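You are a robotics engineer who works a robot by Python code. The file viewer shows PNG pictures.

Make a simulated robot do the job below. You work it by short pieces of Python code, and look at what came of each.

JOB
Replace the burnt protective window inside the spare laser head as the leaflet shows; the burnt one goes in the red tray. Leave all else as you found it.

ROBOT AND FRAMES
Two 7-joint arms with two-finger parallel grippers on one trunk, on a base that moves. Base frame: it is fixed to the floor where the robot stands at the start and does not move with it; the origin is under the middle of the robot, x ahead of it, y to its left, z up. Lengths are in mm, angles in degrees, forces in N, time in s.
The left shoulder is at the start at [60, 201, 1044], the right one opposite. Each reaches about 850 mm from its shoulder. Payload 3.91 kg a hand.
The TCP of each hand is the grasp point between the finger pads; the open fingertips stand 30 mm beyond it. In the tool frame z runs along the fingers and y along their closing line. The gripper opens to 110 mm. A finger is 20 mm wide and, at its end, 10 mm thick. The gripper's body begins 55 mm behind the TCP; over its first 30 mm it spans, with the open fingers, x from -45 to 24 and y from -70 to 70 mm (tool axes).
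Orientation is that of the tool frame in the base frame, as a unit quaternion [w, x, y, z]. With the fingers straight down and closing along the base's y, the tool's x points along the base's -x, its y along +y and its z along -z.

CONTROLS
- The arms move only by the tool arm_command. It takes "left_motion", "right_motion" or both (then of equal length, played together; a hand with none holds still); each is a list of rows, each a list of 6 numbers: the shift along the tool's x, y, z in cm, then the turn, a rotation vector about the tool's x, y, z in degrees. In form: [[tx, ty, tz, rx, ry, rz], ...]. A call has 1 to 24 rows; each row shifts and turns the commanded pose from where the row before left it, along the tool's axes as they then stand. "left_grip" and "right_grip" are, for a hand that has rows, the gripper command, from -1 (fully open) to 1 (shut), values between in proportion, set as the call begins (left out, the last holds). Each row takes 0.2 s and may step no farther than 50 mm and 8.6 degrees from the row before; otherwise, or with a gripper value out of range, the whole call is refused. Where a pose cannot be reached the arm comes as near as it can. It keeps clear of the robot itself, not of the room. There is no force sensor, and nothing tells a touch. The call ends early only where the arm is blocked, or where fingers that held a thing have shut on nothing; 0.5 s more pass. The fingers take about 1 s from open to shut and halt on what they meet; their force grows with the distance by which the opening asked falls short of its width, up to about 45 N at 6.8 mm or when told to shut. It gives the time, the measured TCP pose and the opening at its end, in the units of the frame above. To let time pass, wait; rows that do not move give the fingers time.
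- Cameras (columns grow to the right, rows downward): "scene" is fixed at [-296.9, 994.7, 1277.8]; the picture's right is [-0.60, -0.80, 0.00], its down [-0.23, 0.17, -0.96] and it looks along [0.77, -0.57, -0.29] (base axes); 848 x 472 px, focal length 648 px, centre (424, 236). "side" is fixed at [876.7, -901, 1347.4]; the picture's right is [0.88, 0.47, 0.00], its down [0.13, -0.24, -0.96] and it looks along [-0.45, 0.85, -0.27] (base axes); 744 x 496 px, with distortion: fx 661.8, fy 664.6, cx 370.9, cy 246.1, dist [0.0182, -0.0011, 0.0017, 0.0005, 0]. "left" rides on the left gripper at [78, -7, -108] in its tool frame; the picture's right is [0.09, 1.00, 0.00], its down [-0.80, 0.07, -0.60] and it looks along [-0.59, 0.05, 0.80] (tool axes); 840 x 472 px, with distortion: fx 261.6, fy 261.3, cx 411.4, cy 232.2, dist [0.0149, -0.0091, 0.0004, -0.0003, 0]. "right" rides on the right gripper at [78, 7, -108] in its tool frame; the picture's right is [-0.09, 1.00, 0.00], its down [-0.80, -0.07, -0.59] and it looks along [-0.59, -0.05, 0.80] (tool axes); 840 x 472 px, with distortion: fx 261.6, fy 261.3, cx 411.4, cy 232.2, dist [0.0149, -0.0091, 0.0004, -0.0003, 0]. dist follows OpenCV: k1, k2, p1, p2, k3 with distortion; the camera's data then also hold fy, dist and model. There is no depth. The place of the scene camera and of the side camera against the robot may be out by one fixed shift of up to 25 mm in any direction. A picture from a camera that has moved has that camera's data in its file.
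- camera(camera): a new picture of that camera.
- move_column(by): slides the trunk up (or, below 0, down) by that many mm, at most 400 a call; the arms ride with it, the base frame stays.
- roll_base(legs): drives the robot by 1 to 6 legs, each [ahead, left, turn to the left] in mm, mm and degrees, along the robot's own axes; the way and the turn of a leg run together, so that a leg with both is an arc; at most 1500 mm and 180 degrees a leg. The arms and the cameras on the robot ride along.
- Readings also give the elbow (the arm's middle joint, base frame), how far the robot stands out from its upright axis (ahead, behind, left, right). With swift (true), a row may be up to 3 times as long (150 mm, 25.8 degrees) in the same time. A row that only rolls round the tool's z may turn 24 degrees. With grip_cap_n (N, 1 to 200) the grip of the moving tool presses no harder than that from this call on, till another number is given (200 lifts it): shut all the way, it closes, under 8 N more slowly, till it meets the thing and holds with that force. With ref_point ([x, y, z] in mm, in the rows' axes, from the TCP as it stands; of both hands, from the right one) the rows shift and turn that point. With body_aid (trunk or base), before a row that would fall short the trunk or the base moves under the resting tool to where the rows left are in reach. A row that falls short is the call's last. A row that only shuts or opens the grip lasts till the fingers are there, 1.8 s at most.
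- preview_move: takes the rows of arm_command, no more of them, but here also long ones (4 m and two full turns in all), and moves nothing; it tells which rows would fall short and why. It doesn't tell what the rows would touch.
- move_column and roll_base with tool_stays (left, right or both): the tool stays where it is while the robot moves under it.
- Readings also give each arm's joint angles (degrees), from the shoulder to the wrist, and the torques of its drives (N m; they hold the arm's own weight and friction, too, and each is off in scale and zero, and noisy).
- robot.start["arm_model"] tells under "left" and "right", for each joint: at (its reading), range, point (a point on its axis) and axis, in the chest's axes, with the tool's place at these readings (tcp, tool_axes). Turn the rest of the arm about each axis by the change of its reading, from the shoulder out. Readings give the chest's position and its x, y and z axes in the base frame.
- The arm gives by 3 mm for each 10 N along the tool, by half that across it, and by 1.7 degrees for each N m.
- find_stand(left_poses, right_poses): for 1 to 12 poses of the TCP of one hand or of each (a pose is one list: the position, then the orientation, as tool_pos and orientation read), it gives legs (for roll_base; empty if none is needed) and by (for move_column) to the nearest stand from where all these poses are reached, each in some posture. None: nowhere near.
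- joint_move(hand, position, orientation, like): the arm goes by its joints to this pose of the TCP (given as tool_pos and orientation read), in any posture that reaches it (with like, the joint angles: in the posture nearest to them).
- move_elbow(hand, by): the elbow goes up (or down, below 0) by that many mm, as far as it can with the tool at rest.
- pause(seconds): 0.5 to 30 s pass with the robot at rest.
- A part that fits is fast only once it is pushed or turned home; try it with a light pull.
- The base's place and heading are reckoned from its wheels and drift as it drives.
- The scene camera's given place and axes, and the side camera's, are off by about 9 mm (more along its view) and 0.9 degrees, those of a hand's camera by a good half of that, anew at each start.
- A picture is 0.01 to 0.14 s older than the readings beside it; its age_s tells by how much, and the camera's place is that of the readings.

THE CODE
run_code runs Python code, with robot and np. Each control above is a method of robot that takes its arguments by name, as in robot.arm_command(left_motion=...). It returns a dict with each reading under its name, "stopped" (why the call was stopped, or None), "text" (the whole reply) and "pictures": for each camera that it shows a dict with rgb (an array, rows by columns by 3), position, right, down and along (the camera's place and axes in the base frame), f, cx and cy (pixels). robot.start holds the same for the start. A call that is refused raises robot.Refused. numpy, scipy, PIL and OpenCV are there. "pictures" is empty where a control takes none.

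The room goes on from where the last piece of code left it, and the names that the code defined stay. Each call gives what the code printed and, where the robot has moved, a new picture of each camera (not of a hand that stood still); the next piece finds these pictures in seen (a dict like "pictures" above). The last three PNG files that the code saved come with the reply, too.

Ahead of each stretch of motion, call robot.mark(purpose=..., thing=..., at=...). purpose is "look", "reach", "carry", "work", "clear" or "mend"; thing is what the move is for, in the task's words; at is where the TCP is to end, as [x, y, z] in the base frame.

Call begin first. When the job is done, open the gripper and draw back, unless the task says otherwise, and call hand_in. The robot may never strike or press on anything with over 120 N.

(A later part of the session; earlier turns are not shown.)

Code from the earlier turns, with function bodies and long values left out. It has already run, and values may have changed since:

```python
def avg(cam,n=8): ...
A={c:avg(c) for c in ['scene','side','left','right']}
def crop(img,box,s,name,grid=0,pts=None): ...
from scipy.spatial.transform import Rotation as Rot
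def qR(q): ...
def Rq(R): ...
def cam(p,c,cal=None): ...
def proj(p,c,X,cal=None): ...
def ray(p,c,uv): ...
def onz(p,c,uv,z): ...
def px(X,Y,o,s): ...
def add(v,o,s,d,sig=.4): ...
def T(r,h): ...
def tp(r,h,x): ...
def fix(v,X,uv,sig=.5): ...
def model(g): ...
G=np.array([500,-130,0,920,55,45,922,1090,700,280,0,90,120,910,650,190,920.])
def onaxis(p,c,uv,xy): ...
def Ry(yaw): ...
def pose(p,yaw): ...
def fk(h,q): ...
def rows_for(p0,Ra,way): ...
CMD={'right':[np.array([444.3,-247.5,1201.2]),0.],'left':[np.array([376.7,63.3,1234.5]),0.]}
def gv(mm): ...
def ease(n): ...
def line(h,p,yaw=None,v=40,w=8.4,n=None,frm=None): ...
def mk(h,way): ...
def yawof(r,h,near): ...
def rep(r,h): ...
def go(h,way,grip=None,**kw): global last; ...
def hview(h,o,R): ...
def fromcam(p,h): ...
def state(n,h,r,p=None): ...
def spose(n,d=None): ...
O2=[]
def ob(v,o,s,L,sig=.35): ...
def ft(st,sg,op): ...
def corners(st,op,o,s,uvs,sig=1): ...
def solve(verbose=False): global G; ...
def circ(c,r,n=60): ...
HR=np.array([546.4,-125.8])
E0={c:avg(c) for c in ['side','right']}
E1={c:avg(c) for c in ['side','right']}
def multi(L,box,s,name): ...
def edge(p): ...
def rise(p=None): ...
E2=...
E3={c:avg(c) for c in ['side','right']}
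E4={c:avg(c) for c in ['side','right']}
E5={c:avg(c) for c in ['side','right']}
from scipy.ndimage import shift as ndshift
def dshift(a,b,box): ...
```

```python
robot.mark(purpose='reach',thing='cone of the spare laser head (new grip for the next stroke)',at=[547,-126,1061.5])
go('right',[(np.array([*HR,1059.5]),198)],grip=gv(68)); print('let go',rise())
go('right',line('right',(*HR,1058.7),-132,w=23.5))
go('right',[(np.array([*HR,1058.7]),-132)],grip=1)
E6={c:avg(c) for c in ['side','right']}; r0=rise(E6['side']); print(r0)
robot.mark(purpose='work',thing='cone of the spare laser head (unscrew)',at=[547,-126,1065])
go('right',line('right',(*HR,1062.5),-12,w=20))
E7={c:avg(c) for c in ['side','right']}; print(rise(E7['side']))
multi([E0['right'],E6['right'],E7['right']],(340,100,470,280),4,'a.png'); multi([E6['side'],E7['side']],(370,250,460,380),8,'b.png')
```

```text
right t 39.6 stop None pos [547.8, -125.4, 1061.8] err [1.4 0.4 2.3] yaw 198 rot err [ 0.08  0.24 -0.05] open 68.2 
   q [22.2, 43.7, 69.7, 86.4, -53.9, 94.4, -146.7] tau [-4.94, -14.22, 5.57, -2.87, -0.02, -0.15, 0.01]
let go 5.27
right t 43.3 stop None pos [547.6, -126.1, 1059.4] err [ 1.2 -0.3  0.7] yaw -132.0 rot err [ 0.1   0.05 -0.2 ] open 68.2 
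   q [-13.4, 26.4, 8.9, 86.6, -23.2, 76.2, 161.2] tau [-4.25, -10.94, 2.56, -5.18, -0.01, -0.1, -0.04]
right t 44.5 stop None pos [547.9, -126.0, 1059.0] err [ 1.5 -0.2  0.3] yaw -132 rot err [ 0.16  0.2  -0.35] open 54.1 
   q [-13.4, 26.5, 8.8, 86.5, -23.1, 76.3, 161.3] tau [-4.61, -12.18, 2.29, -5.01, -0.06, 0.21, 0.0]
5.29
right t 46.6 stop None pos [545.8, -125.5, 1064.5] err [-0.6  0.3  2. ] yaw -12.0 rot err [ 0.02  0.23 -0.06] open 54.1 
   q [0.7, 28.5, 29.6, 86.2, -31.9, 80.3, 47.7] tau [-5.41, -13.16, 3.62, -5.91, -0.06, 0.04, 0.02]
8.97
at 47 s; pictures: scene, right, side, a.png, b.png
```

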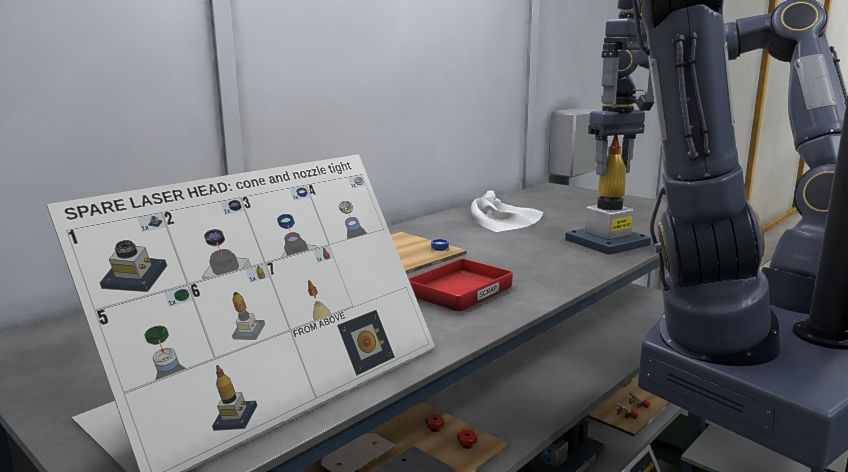

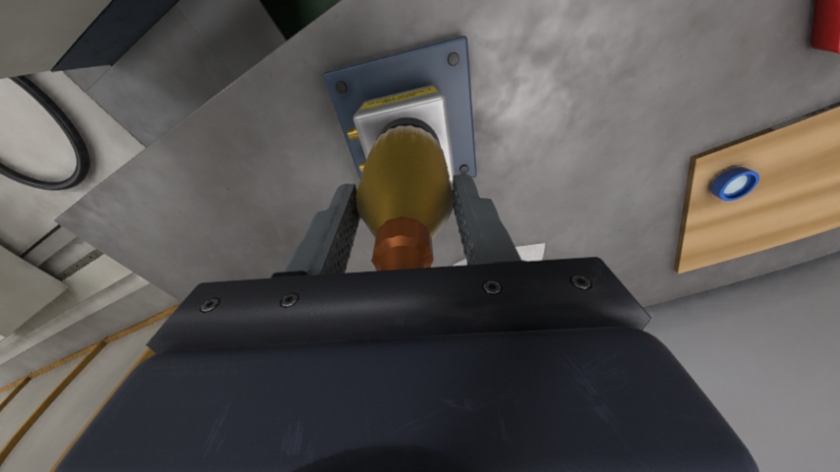

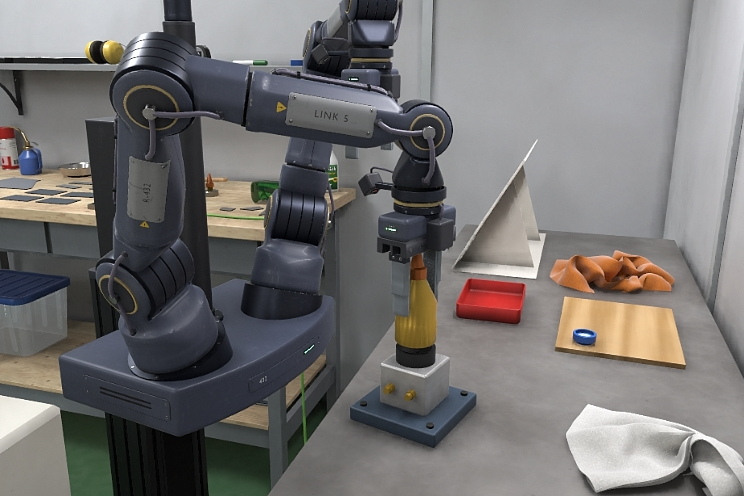

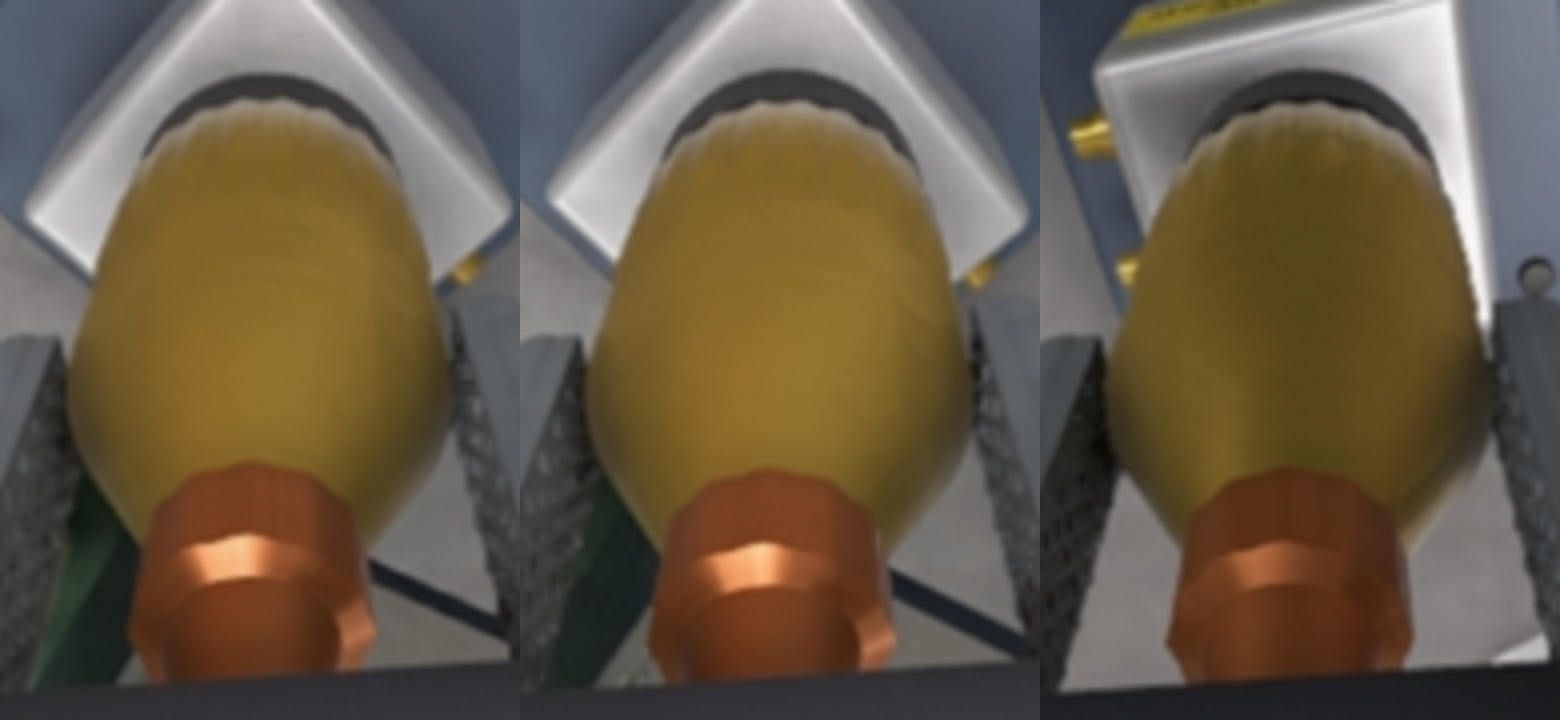

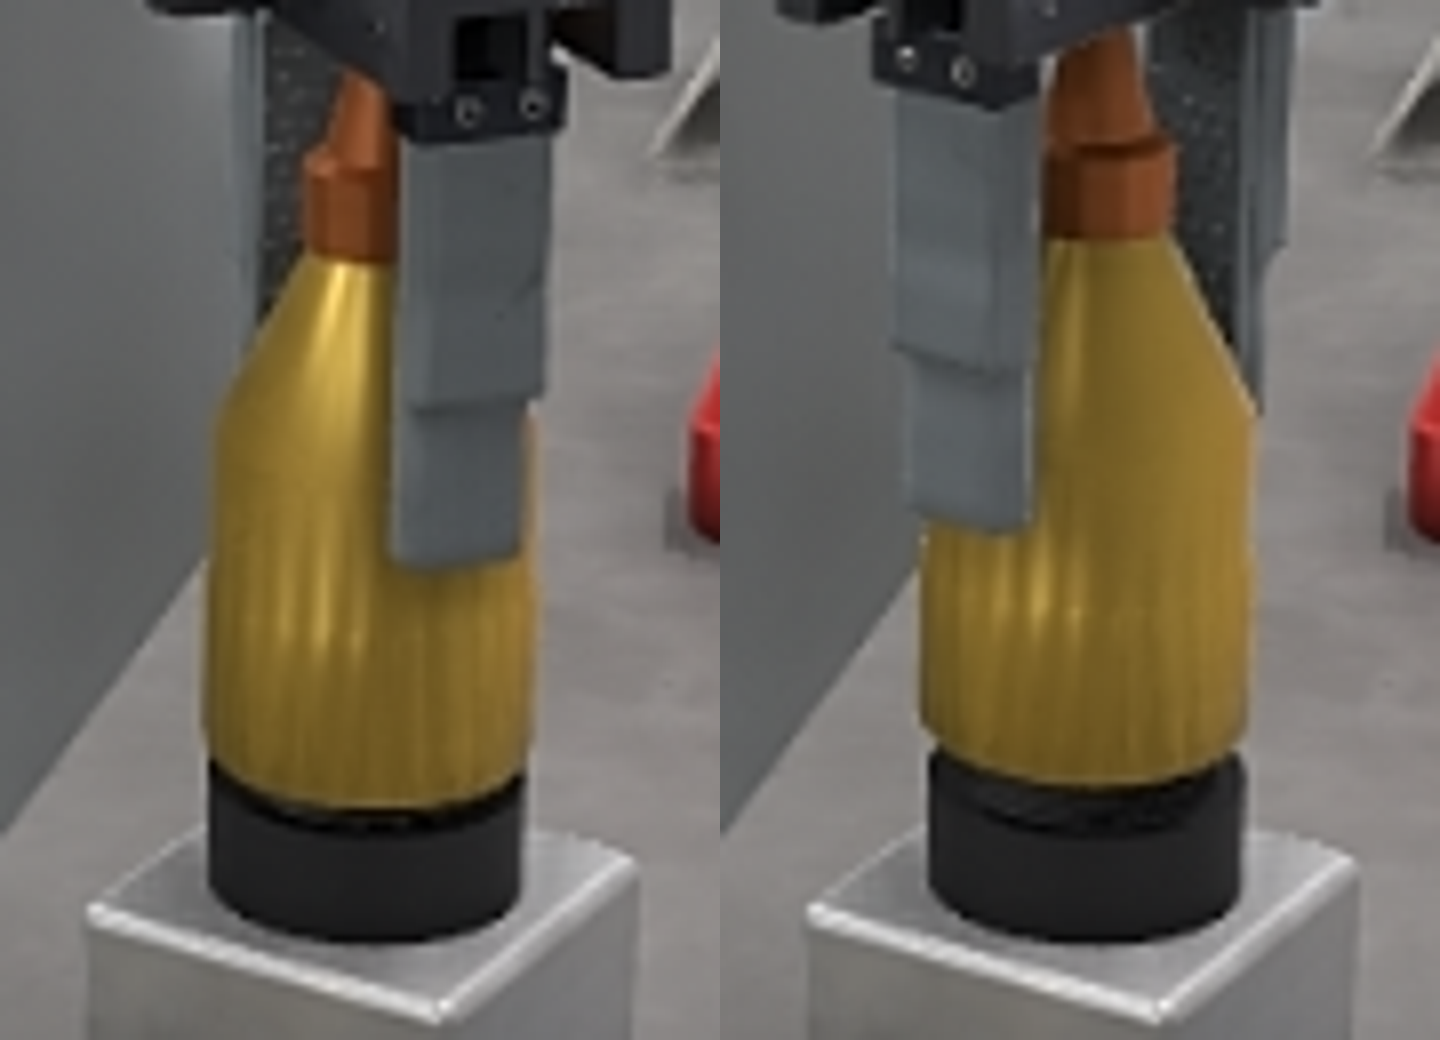

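```python
def path(h,pts,v=40,r=25,v0=8,v1=8,acc=14,w=8.4):
    # flowing path through corner points [(pos,yaw)], corners rounded; steps in mm per row
    P=[np.r_[CMD[h][0],CMD[h][1]]]+[np.r_[p,y] for p,y in pts]; Q=[P[0]]
    for i in range(1,len(P)-1):
        a,b,c=P[i-1],P[i],P[i+1]; la,lc=np.linalg.norm((a-b)[:3]),np.linalg.norm((c-b)[:3]); ri=r[i-1] if np.ndim(r) else r
        s=b+(a-b)*min(ri/la,.5 if i>1 else .9); e=b+(c-b)*min(ri/lc,.5 if i<len(P)-2 else .9)
        Q+=[(1-t)**2*s+2*t*(1-t)*b+t*t*e for t in np.linspace(0,1,12)]
    Q=np.array(Q+[P[-1]]); d=np.diff(Q,axis=0); L=np.r_[0,np.cumsum(np.maximum(np.linalg.norm(d[:,:3],axis=1),np.abs(d[:,3])*v/w))]
    n=1
    while True:
        st=np.array([min(v,v0+acc*i,v1+acc*(n-1-i)) for i in range(n)],float)
        if st.sum()>=L[-1]: break
        n+=1
    s=np.cumsum(st)*L[-1]/st.sum(); W=np.stack([np.interp(s,L,Q[:,j]) for j in range(4)],1)
    return [(x[:3],float(x[3])) for x in W]
robot.mark(purpose='carry',thing='cone with its nozzle',at=[510,-350,1165])
way=path('right',[((*HR,1160),-12),((510,-350,1165),-12)],v=36,r=22,v0=6,acc=6,v1=10); print(len(way))
S8=go('right',way)
F={c:avg(c) for c in ['scene','side','right']}
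crop(F['side']['rgb'],(380,285,455,375),12,'a.png',10)
crop(F['scene']['rgb'],(585,155,640,215),16,'b.png',10)
crop(F['right']['rgb'],(500,120,700,280),6,'c.png',10)
```

```text
14
right t 50.3 stop None pos [508.8, -352.5, 1165.9] err [-1.2 -2.5  0.9] yaw -12.0 rot err [ 0.01  0.11 -0.17] open 54.1 
   q [22.5, 11.4, 22.9, 74.4, -24.5, 94.6, 10.1] tau [-3.39, -12.16, 2.96, -5.91, 0.07, -0.14, 0.04]
at 50 s; pictures: scene, right, side, a.png, b.png, c.png
```

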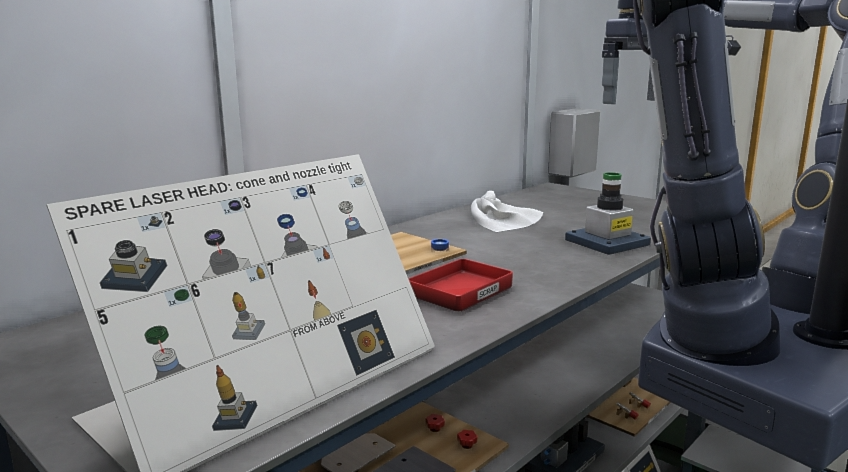

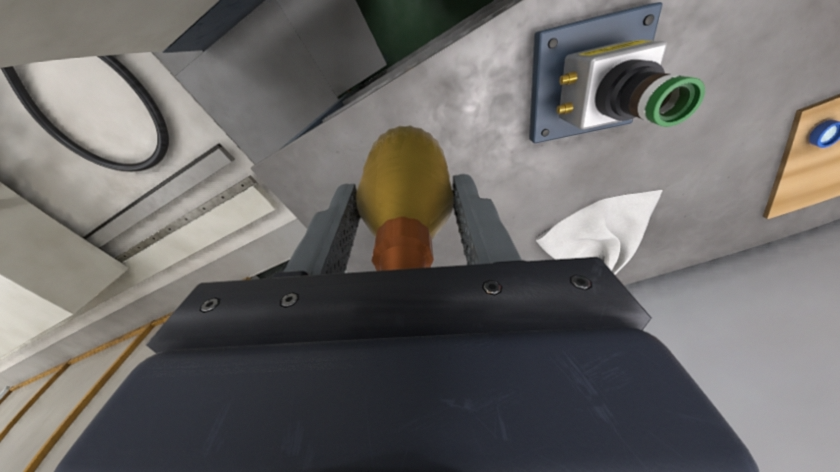

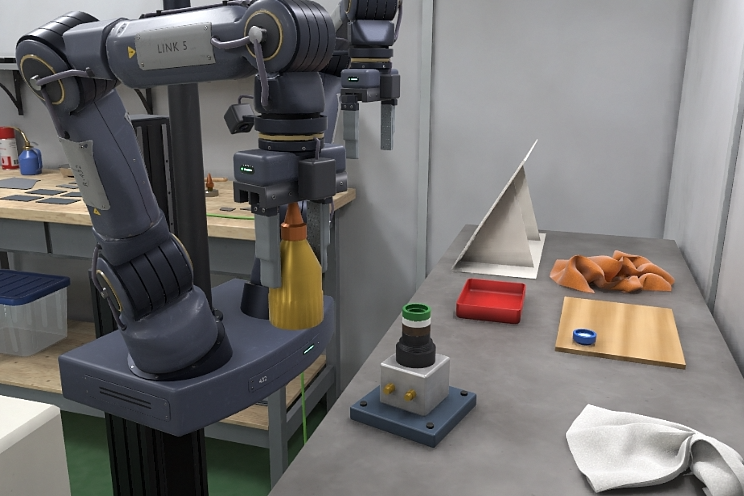

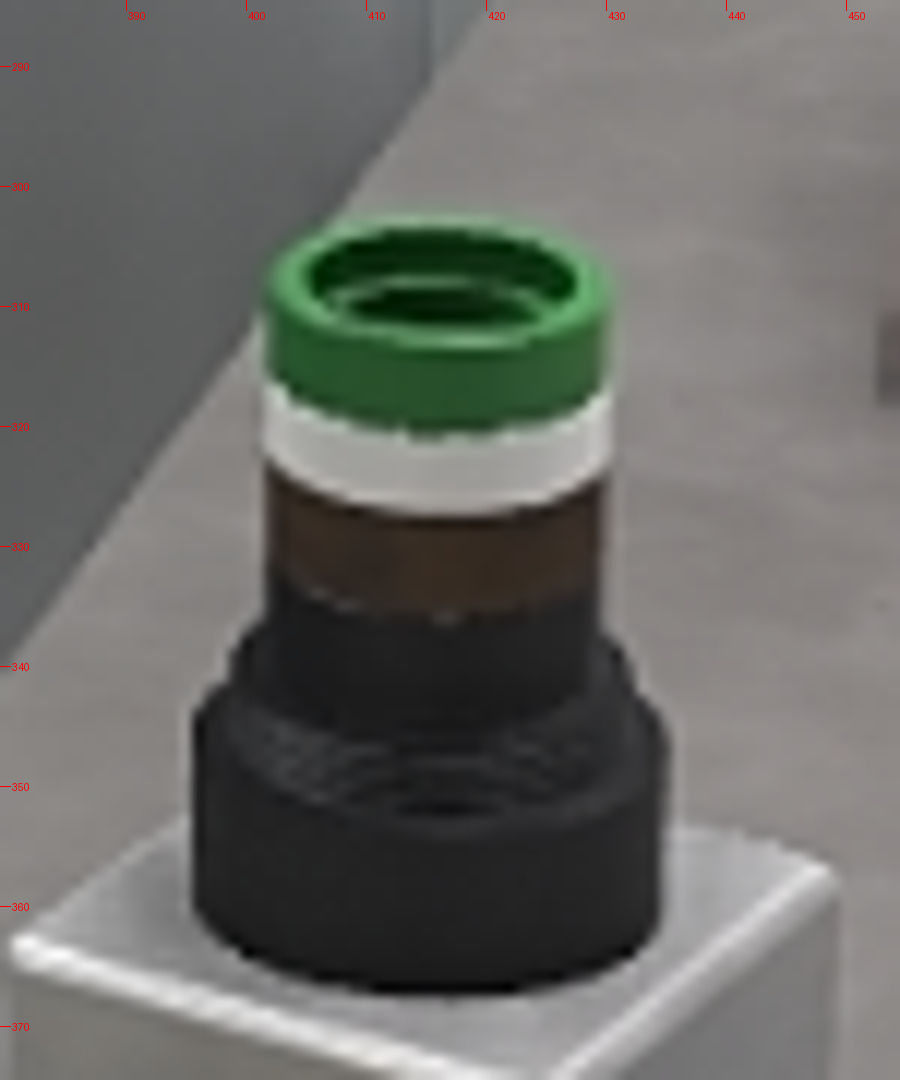

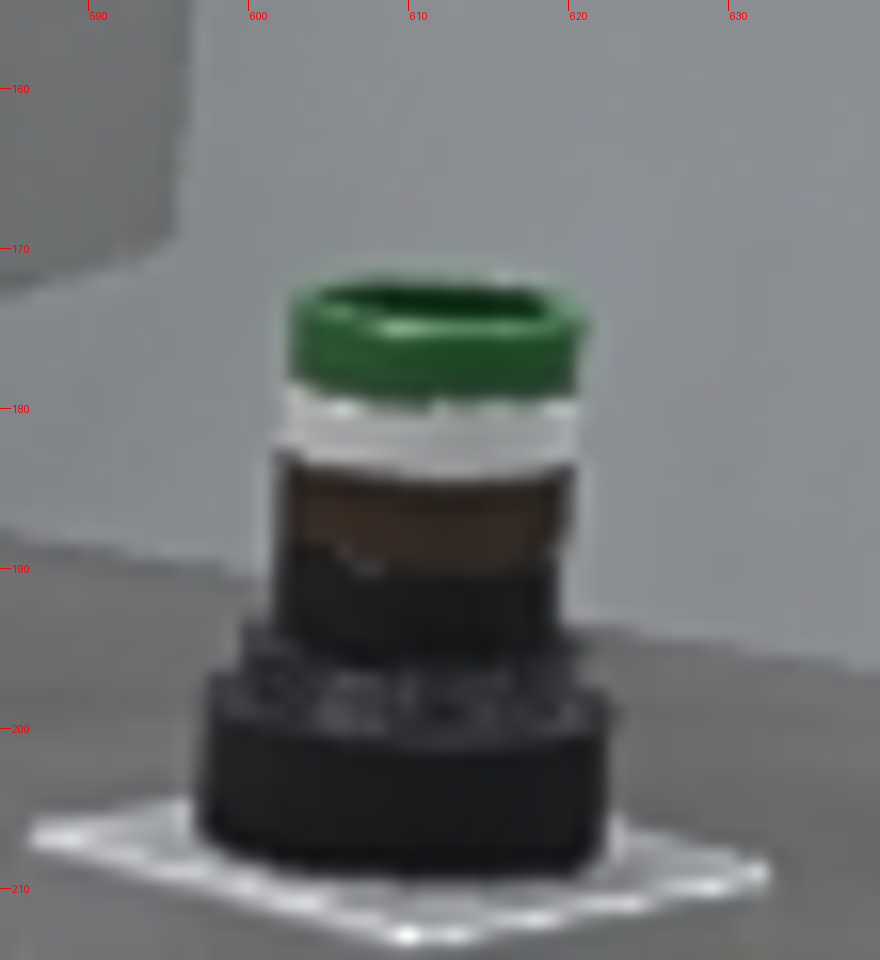

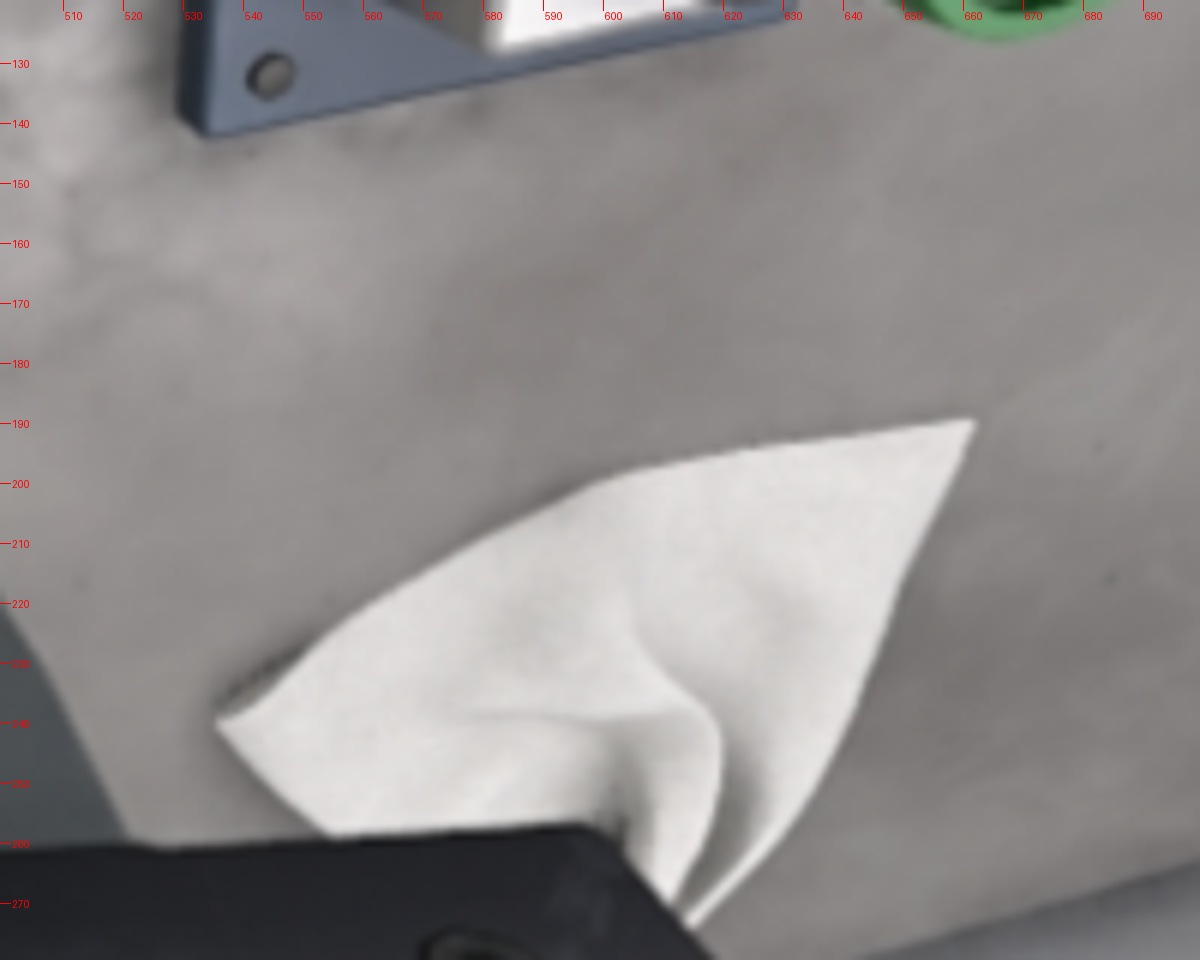

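```python
H=G[:2].copy()
def front(c,xy,r):
    o,_=cam(A[c],c); n=o[:2]-xy; return xy+r*n/np.linalg.norm(n)
for n,uv in dict(gtop=(440,346),gw=(440,436),wb=(438,517),bl=(436,620),lb=(434,740)).items(): print(n,onaxis(A['side'],'side',px(*uv,(380,285),12),front('side',H,19)))
for n,uv in dict(c=(441,279),L=(267,280),R=(612,283),iL=(307,278),iR=(577,280),wL=(263,420),wR=(609,430),thL=(231,660),thR=(637,675)).items(): print(n,onaxis(A['side'],'side',px(*uv,(380,285),12),H))
print('recess floor',onaxis(A['side'],'side',px(441,229,(380,285),12),front('side',H,-15)),onaxis(A['side'],'side',px(441,276,(380,285),12),front('side',H,-15)))
for n,uv in dict(gtop=(436,334),gw=(434,405),wb=(428,479),bl=(424,574)).items(): print(n,onaxis(A['scene'],'scene',px(*uv,(585,155),16),front('scene',H,19)))
crop(F['right']['rgb'],(520,0,840,230),5,'a.png',10)
crop(F['side']['rgb'],(565,320,605,352),24,'b.png',5)
crop(F['right']['rgb'],(590,50,715,135),11,'c.png',10)
```

```text
gtop [   0.15 1033.91]
gw [   0.38 1023.56]
wb [   0.36 1014.18]
bl [   0.41 1002.18]
lb [  0.49 988.1 ]
c [   0.1  1034.33]
L [ -19.05 1033.58]
R [  18.86 1034.48]
iL [ -14.65 1033.96]
iR [  15.02 1034.7 ]
wL [ -19.23 1017.1 ]
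wR [  19.   1017.24]
thL [-22.36 988.37]
thR [ 22.9  988.25]
recess floor [  -0.03 1034.54] [   0.09 1028.97]
gtop [  -0.11 1033.68]
gw [   0.35 1024.26]
wb [   0.34 1014.38]
bl [   0.8  1001.66]
at 50 s; pictures: a.png, b.png, c.png
```

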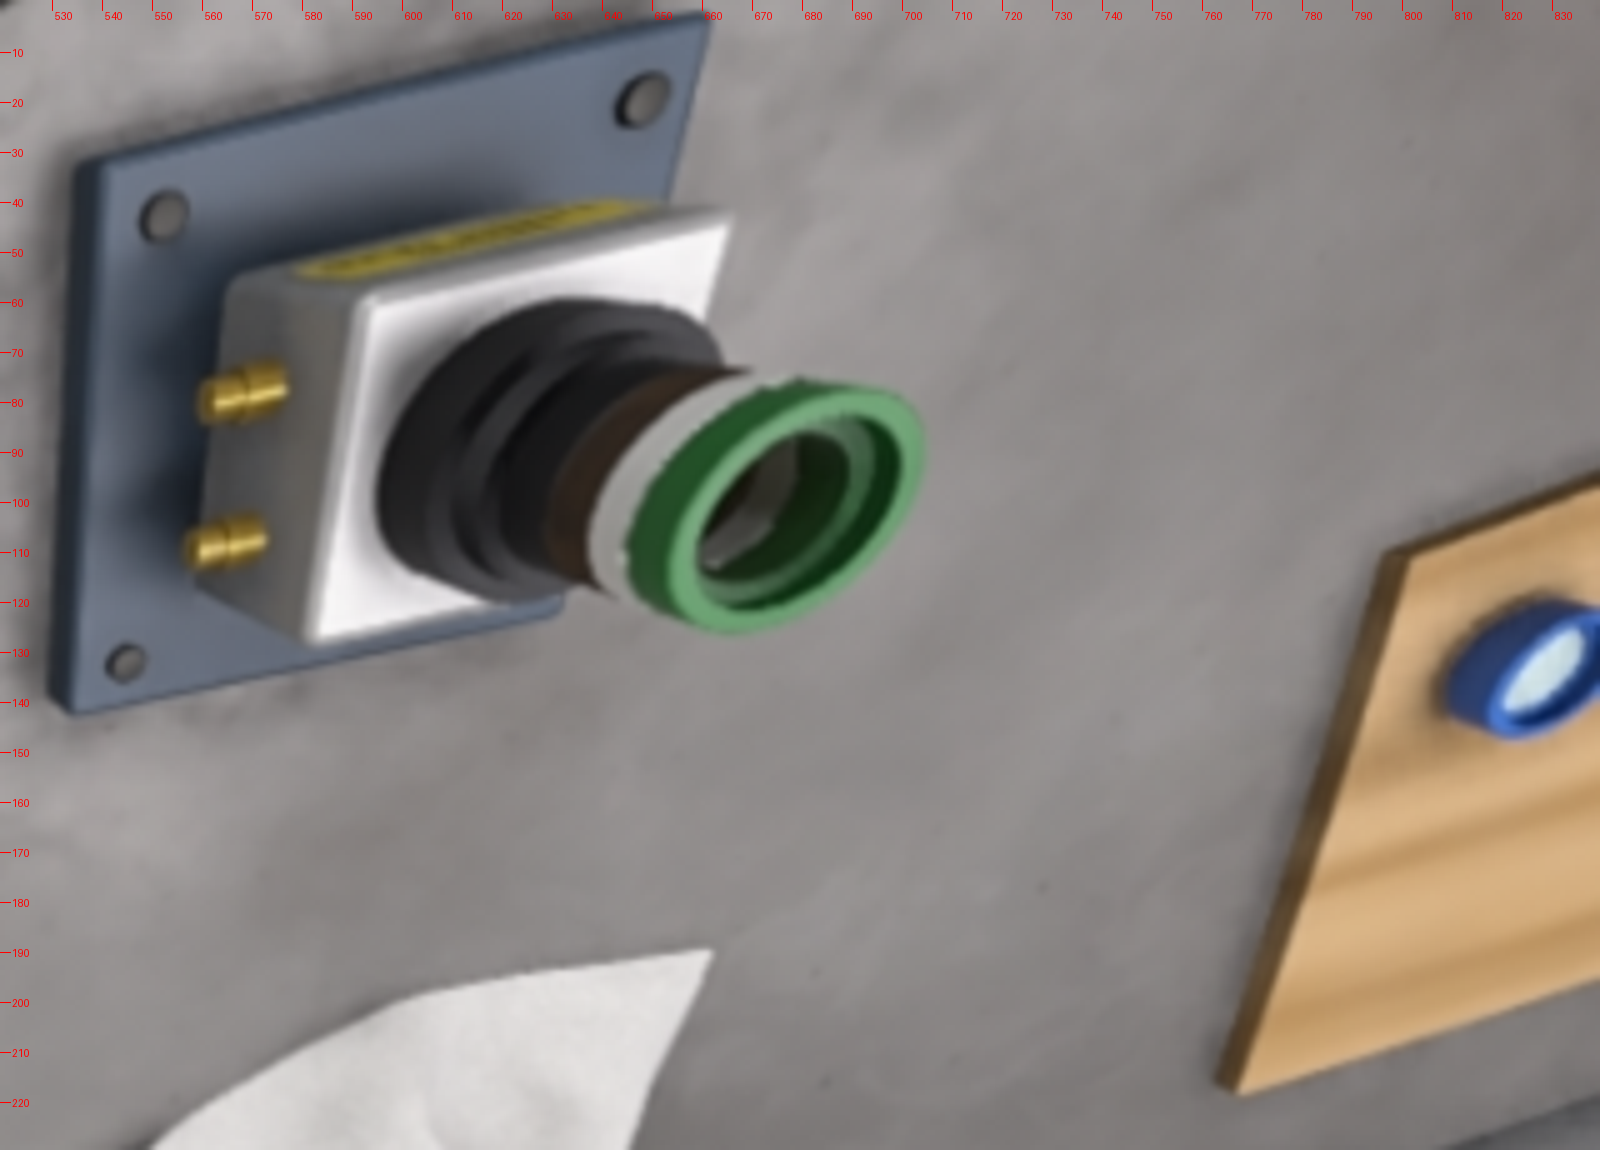

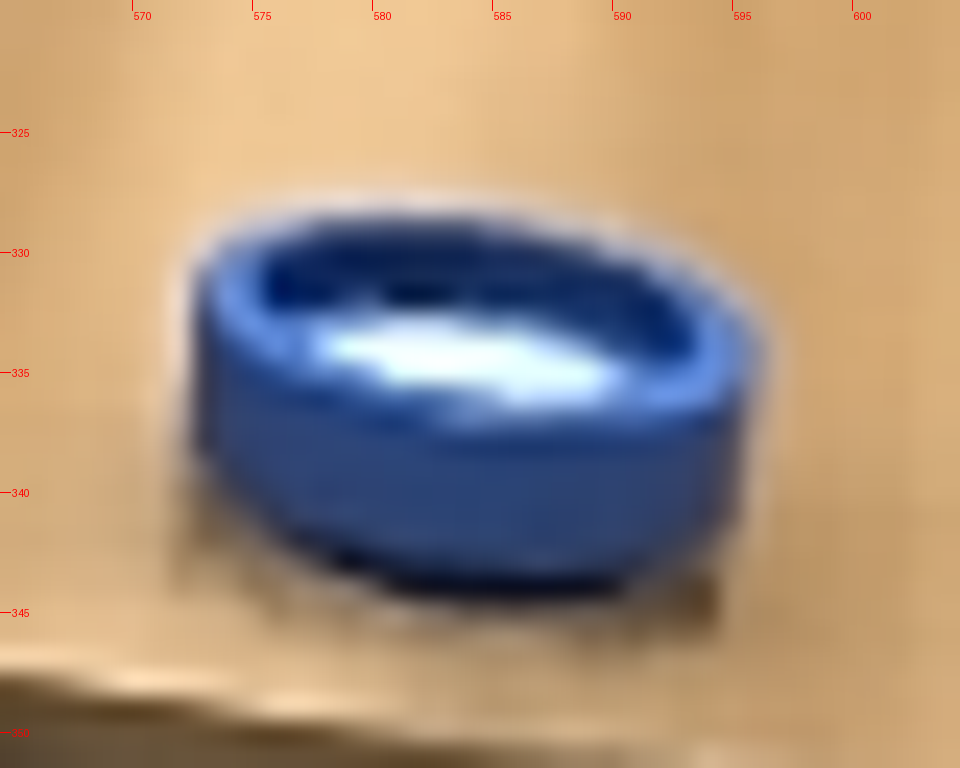

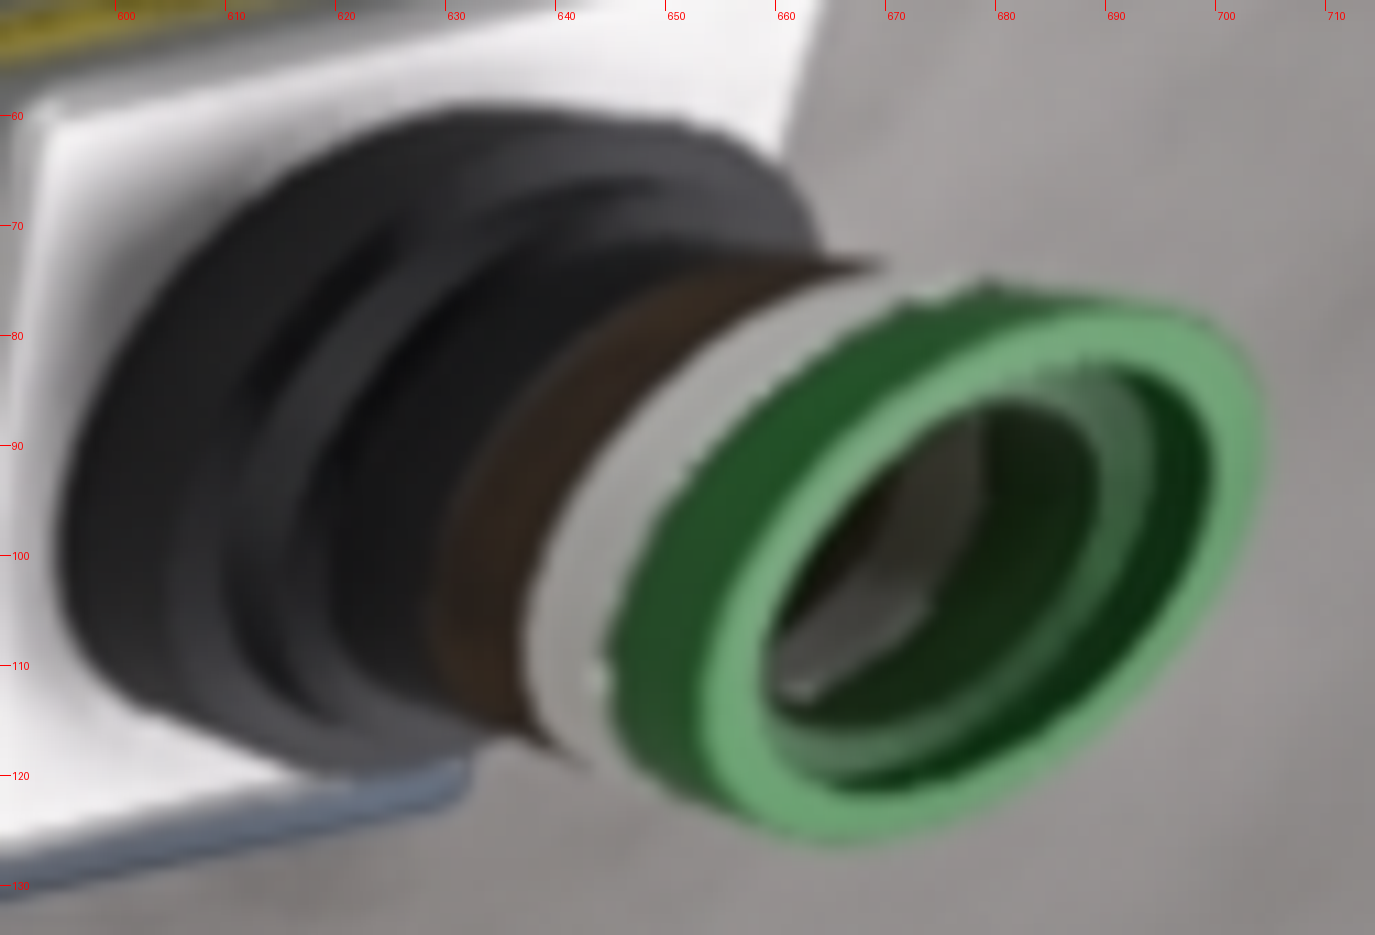

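```python
state('right8','right',S8,F['right'])
ob('right8',(520,0),5,dict(b00=(167,217),b01=(648,98),b10=(128,664)),.3); ob('right8',(520,0),5,dict(p00=(106,163),p10=(73,716),w00=(1411,558),w10=(1239,1096)),.5)
print([onz(A['side'],'side',uv,882) for uv in ((451,271),(536,278),(594,292),(549,276))])
YL=-60
robot.mark(purpose='reach',thing='white and green rings over the burnt window',at=[546,-126.5,1085])
way=path('left',[((*H,1135),YL),((*H,1085),YL)],v=42,r=40,v0=12,v1=8); print(len(way))
L2=go('left',way,grip=gv(60))
Fl={c:avg(c) for c in ['scene','side','left']}
crop(Fl['left']['rgb'],(290,0,540,240),5,'a.png',10)
crop(Fl['side']['rgb'],(370,250,465,350),10,'b.png',10)
crop(Fl['scene']['rgb'],(580,135,650,205),14,'c.png',10)
```

```text
[array([362.74, 493.97, 882.  ]), array([548.29, 536.69, 882.  ]), array([678.76, 502.27, 882.  ]), array([570.52, 564.95, 882.  ])]
11
left t 53.7 stop None pos [545.5, -125.8, 1087.2] err [-0.22  0.72  2.2 ] yaw -60.0 rot err [ 0.1  -0.06  0.16] open 59.8 
   q [-40.0, 52.2, 8.5, 54.2, -20.6, 89.0, -10.7] tau [-5.45, -16.29, 2.06, -5.4, 0.06, 0.06, 0.06]
at 54 s; pictures: scene, left, side, a.png, b.png, c.png
```

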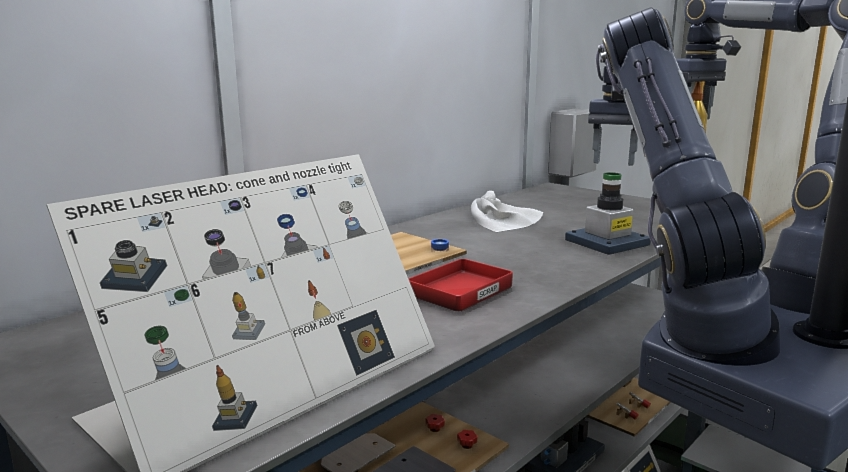

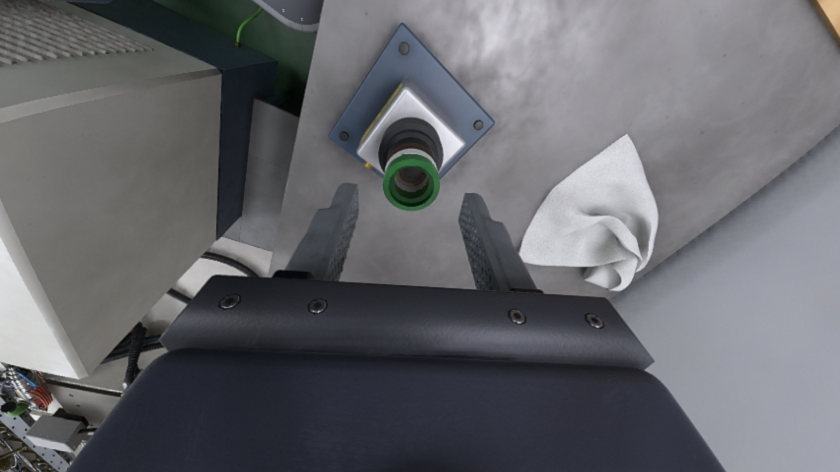

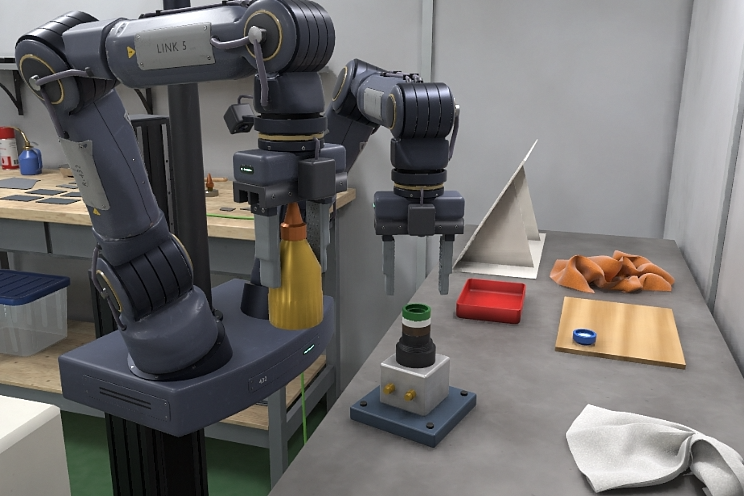

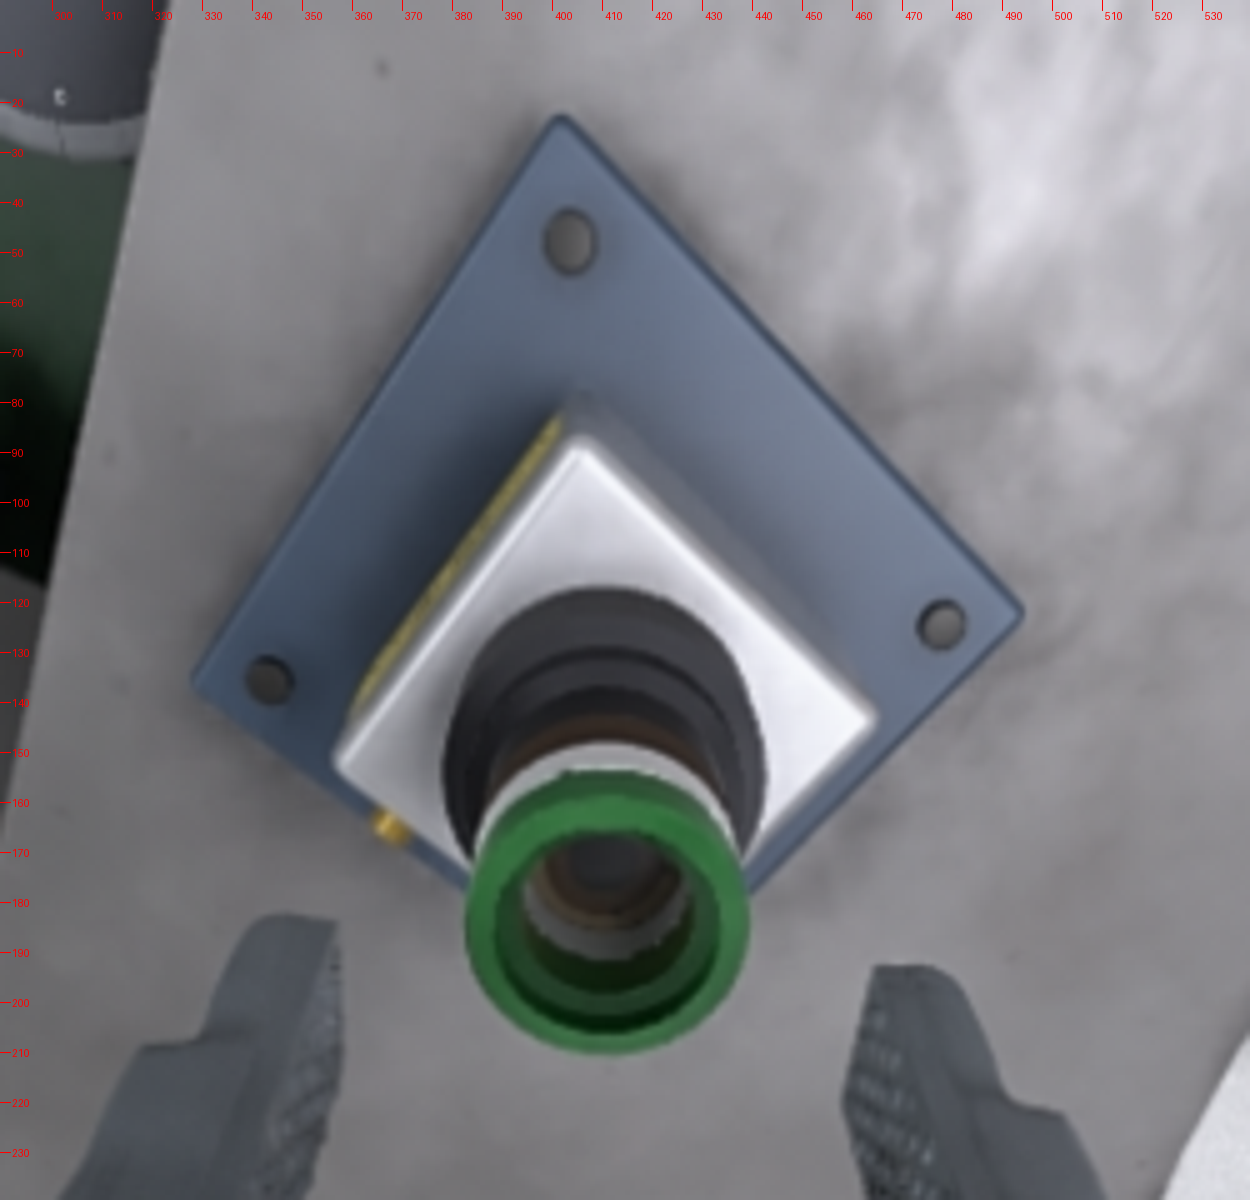

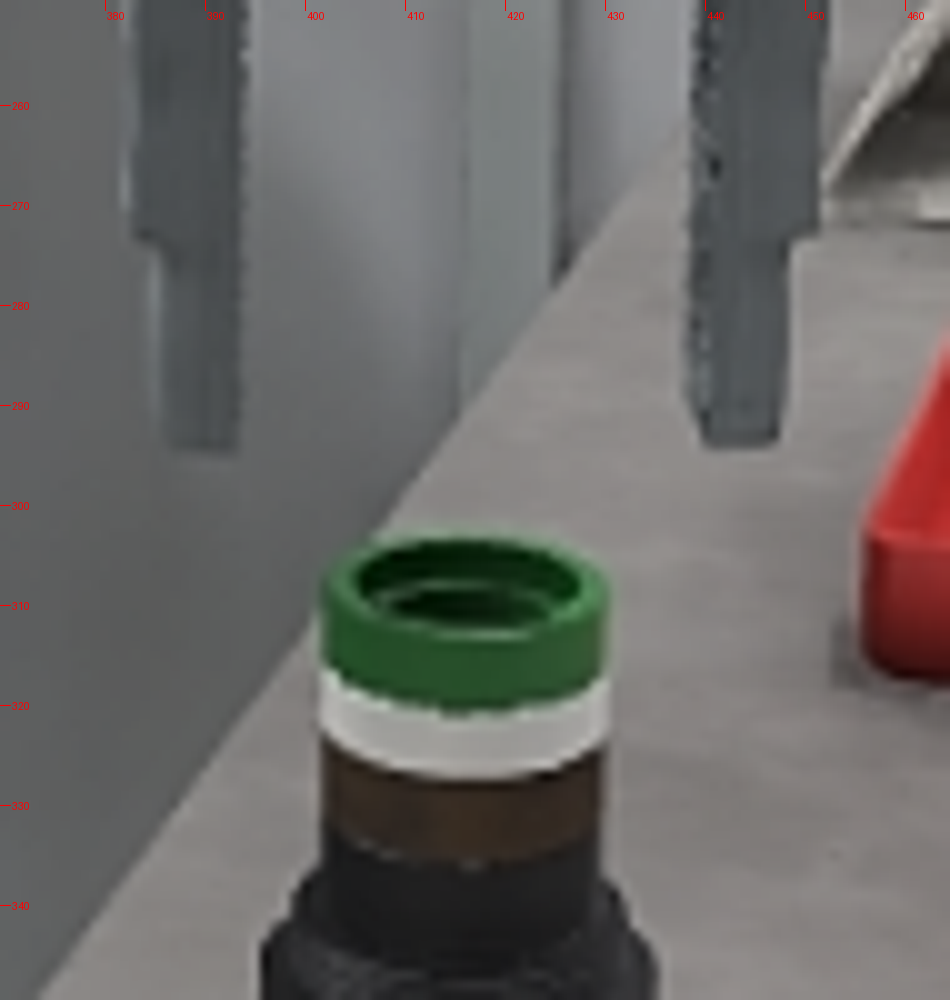

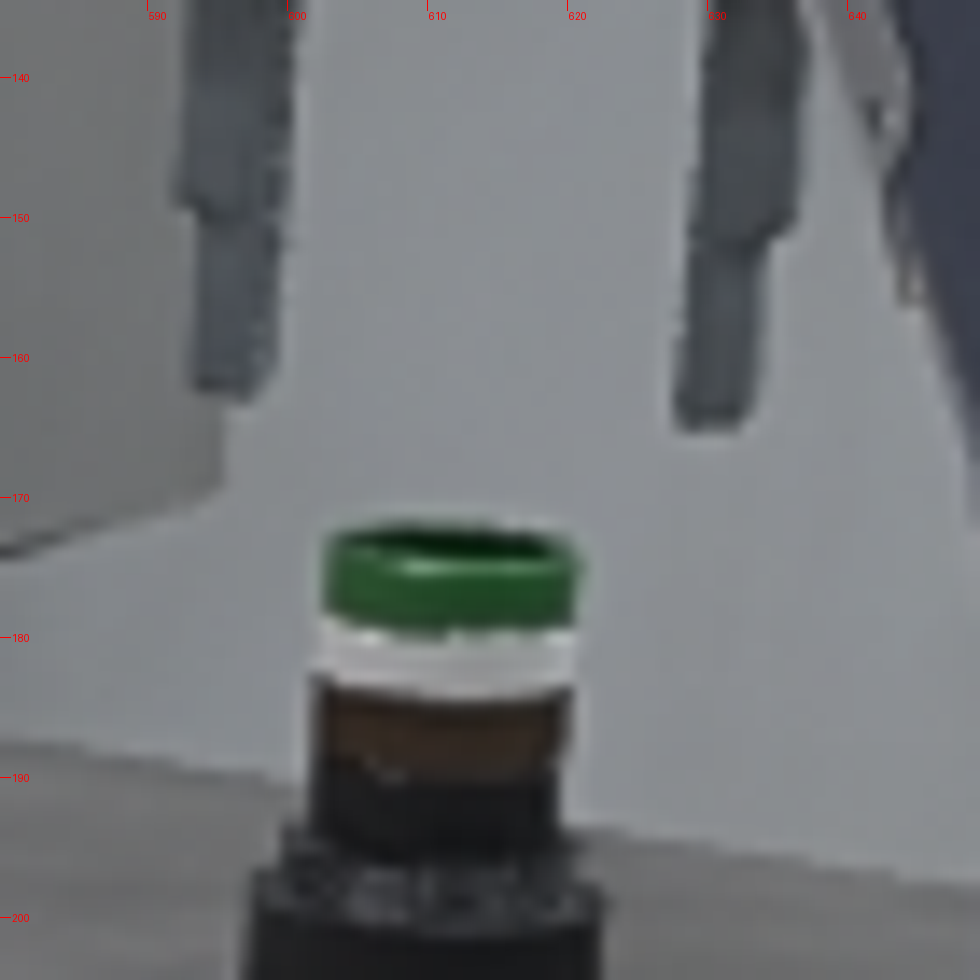

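```python
state('left2','left',L2,Fl['left'])
ob('left2',(290,0),5,dict(b00=(269,682),b01=(571,243),b11=(943,626)),.3); ob('left2',(290,0),5,dict(p00=(190,682),p01=(560,115),p11=(1026,613)),.5)
ob('side',(370,250),10,[(('left2',(-10,-35,30)),(203,455)),(('left2',(-10,35,30)),(741,447))],.25)
ob('scene',(580,135),14,[(('left2',(10,35,30)),(222,400)),(('left2',(10,-35,30)),(710,433))],.25)
corners('left2',60,(290,0),5,[(338,921),(344,1060),(873,966),(841,1100)])
_m=model
def model(g):
    M=_m(g); M['gtop']=M['tip']-[0,0,74.7]; return M
pv=hview('left',*spose('left2')); cc=proj(pv,'left',circ(model(G)['gtop'],19,200)); off=proj(pv,'left',model(G)['gtop'])[0]-(cc.max(0)+cc.min(0))/2; print(off,(cc.max(0)-cc.min(0))*5)
O2.append(('left2','gtop',px(607.5,924.5,(290,0),5)+off,.3))
solve()
o,R=spose('left2'); print(o,np.degrees(Rot.from_matrix(R@Ry(YL).T).as_rotvec()),model(G)['gtop']-o, 'in tool',R.T@(model(G)['gtop']-o))
pv=hview('left',o,R); zt=model(G)['gtop'][2]
crop(Fl['left']['rgb'],(330,100,490,230),8,'a.png',10,np.vstack([proj(pv,'left',circ([*G[:2],zt-d],r)) for d,r in [(0,19),(0,15),(20,19),(74,26.3)]]))
```

```text
[0.03 1.72] [287.5 261.4]
side []
scene [(('right3', (0, -45.0, 30)), [-0.4, -0.0]), (('left2', (10, -35, 30)), [-0.4, -0.2])]
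right0 [(('right0', (-10, 55.0, 30)), [-1.5, 0.9])]
left0 [(('left0', (-10, -55.0, 30)), [1.4, -0.8]), (('left0', (-10, 55.0, 30)), [-1.7, 0.6])]
right1 [('w11', [-0.7, -0.3])]
left1 [('p00', [-0.3, -0.7])]
right2 []
right3 []
right8 [('b10', [0.5, -0.1]), ('w10', [-0.7, -0.2])]
left2 [(('left2', (-10, -30.0, 30)), [0.9, 1.3])]
{'scene': array([ -4.56, -10.56, -16.7 ,   0.36,   0.1 ,   0.15]), 'side': array([ 5.9 , -6.26, 16.41, -0.04,  0.33, -0.15]), 'left': array([ 0.07, -1.77,  2.52, -0.18,  0.34, -0.04]), 'right': array([ 3.59,  2.86,  4.47, -0.2 ,  0.04,  0.16])}
G [ 546.14 -126.43   -5.01  899.83   63.44   50.56  904.23 1108.82  750.87  311.74    8.57   99.09  129.87  889.75  710.36  208.66  906.38]
sd [0.32 0.34 0.1  0.55 0.14 0.1  0.51 0.46 0.85 1.19 0.14 0.31 0.56 0.8  0.84 1.03 0.88]
[ 545.16 -126.48 1086.28] [ 0.14 -0.12  0.18] [  0.98   0.05 -52.16] in tool [-0.5   0.72 52.16]
at 54 s; pictures: a.png
```

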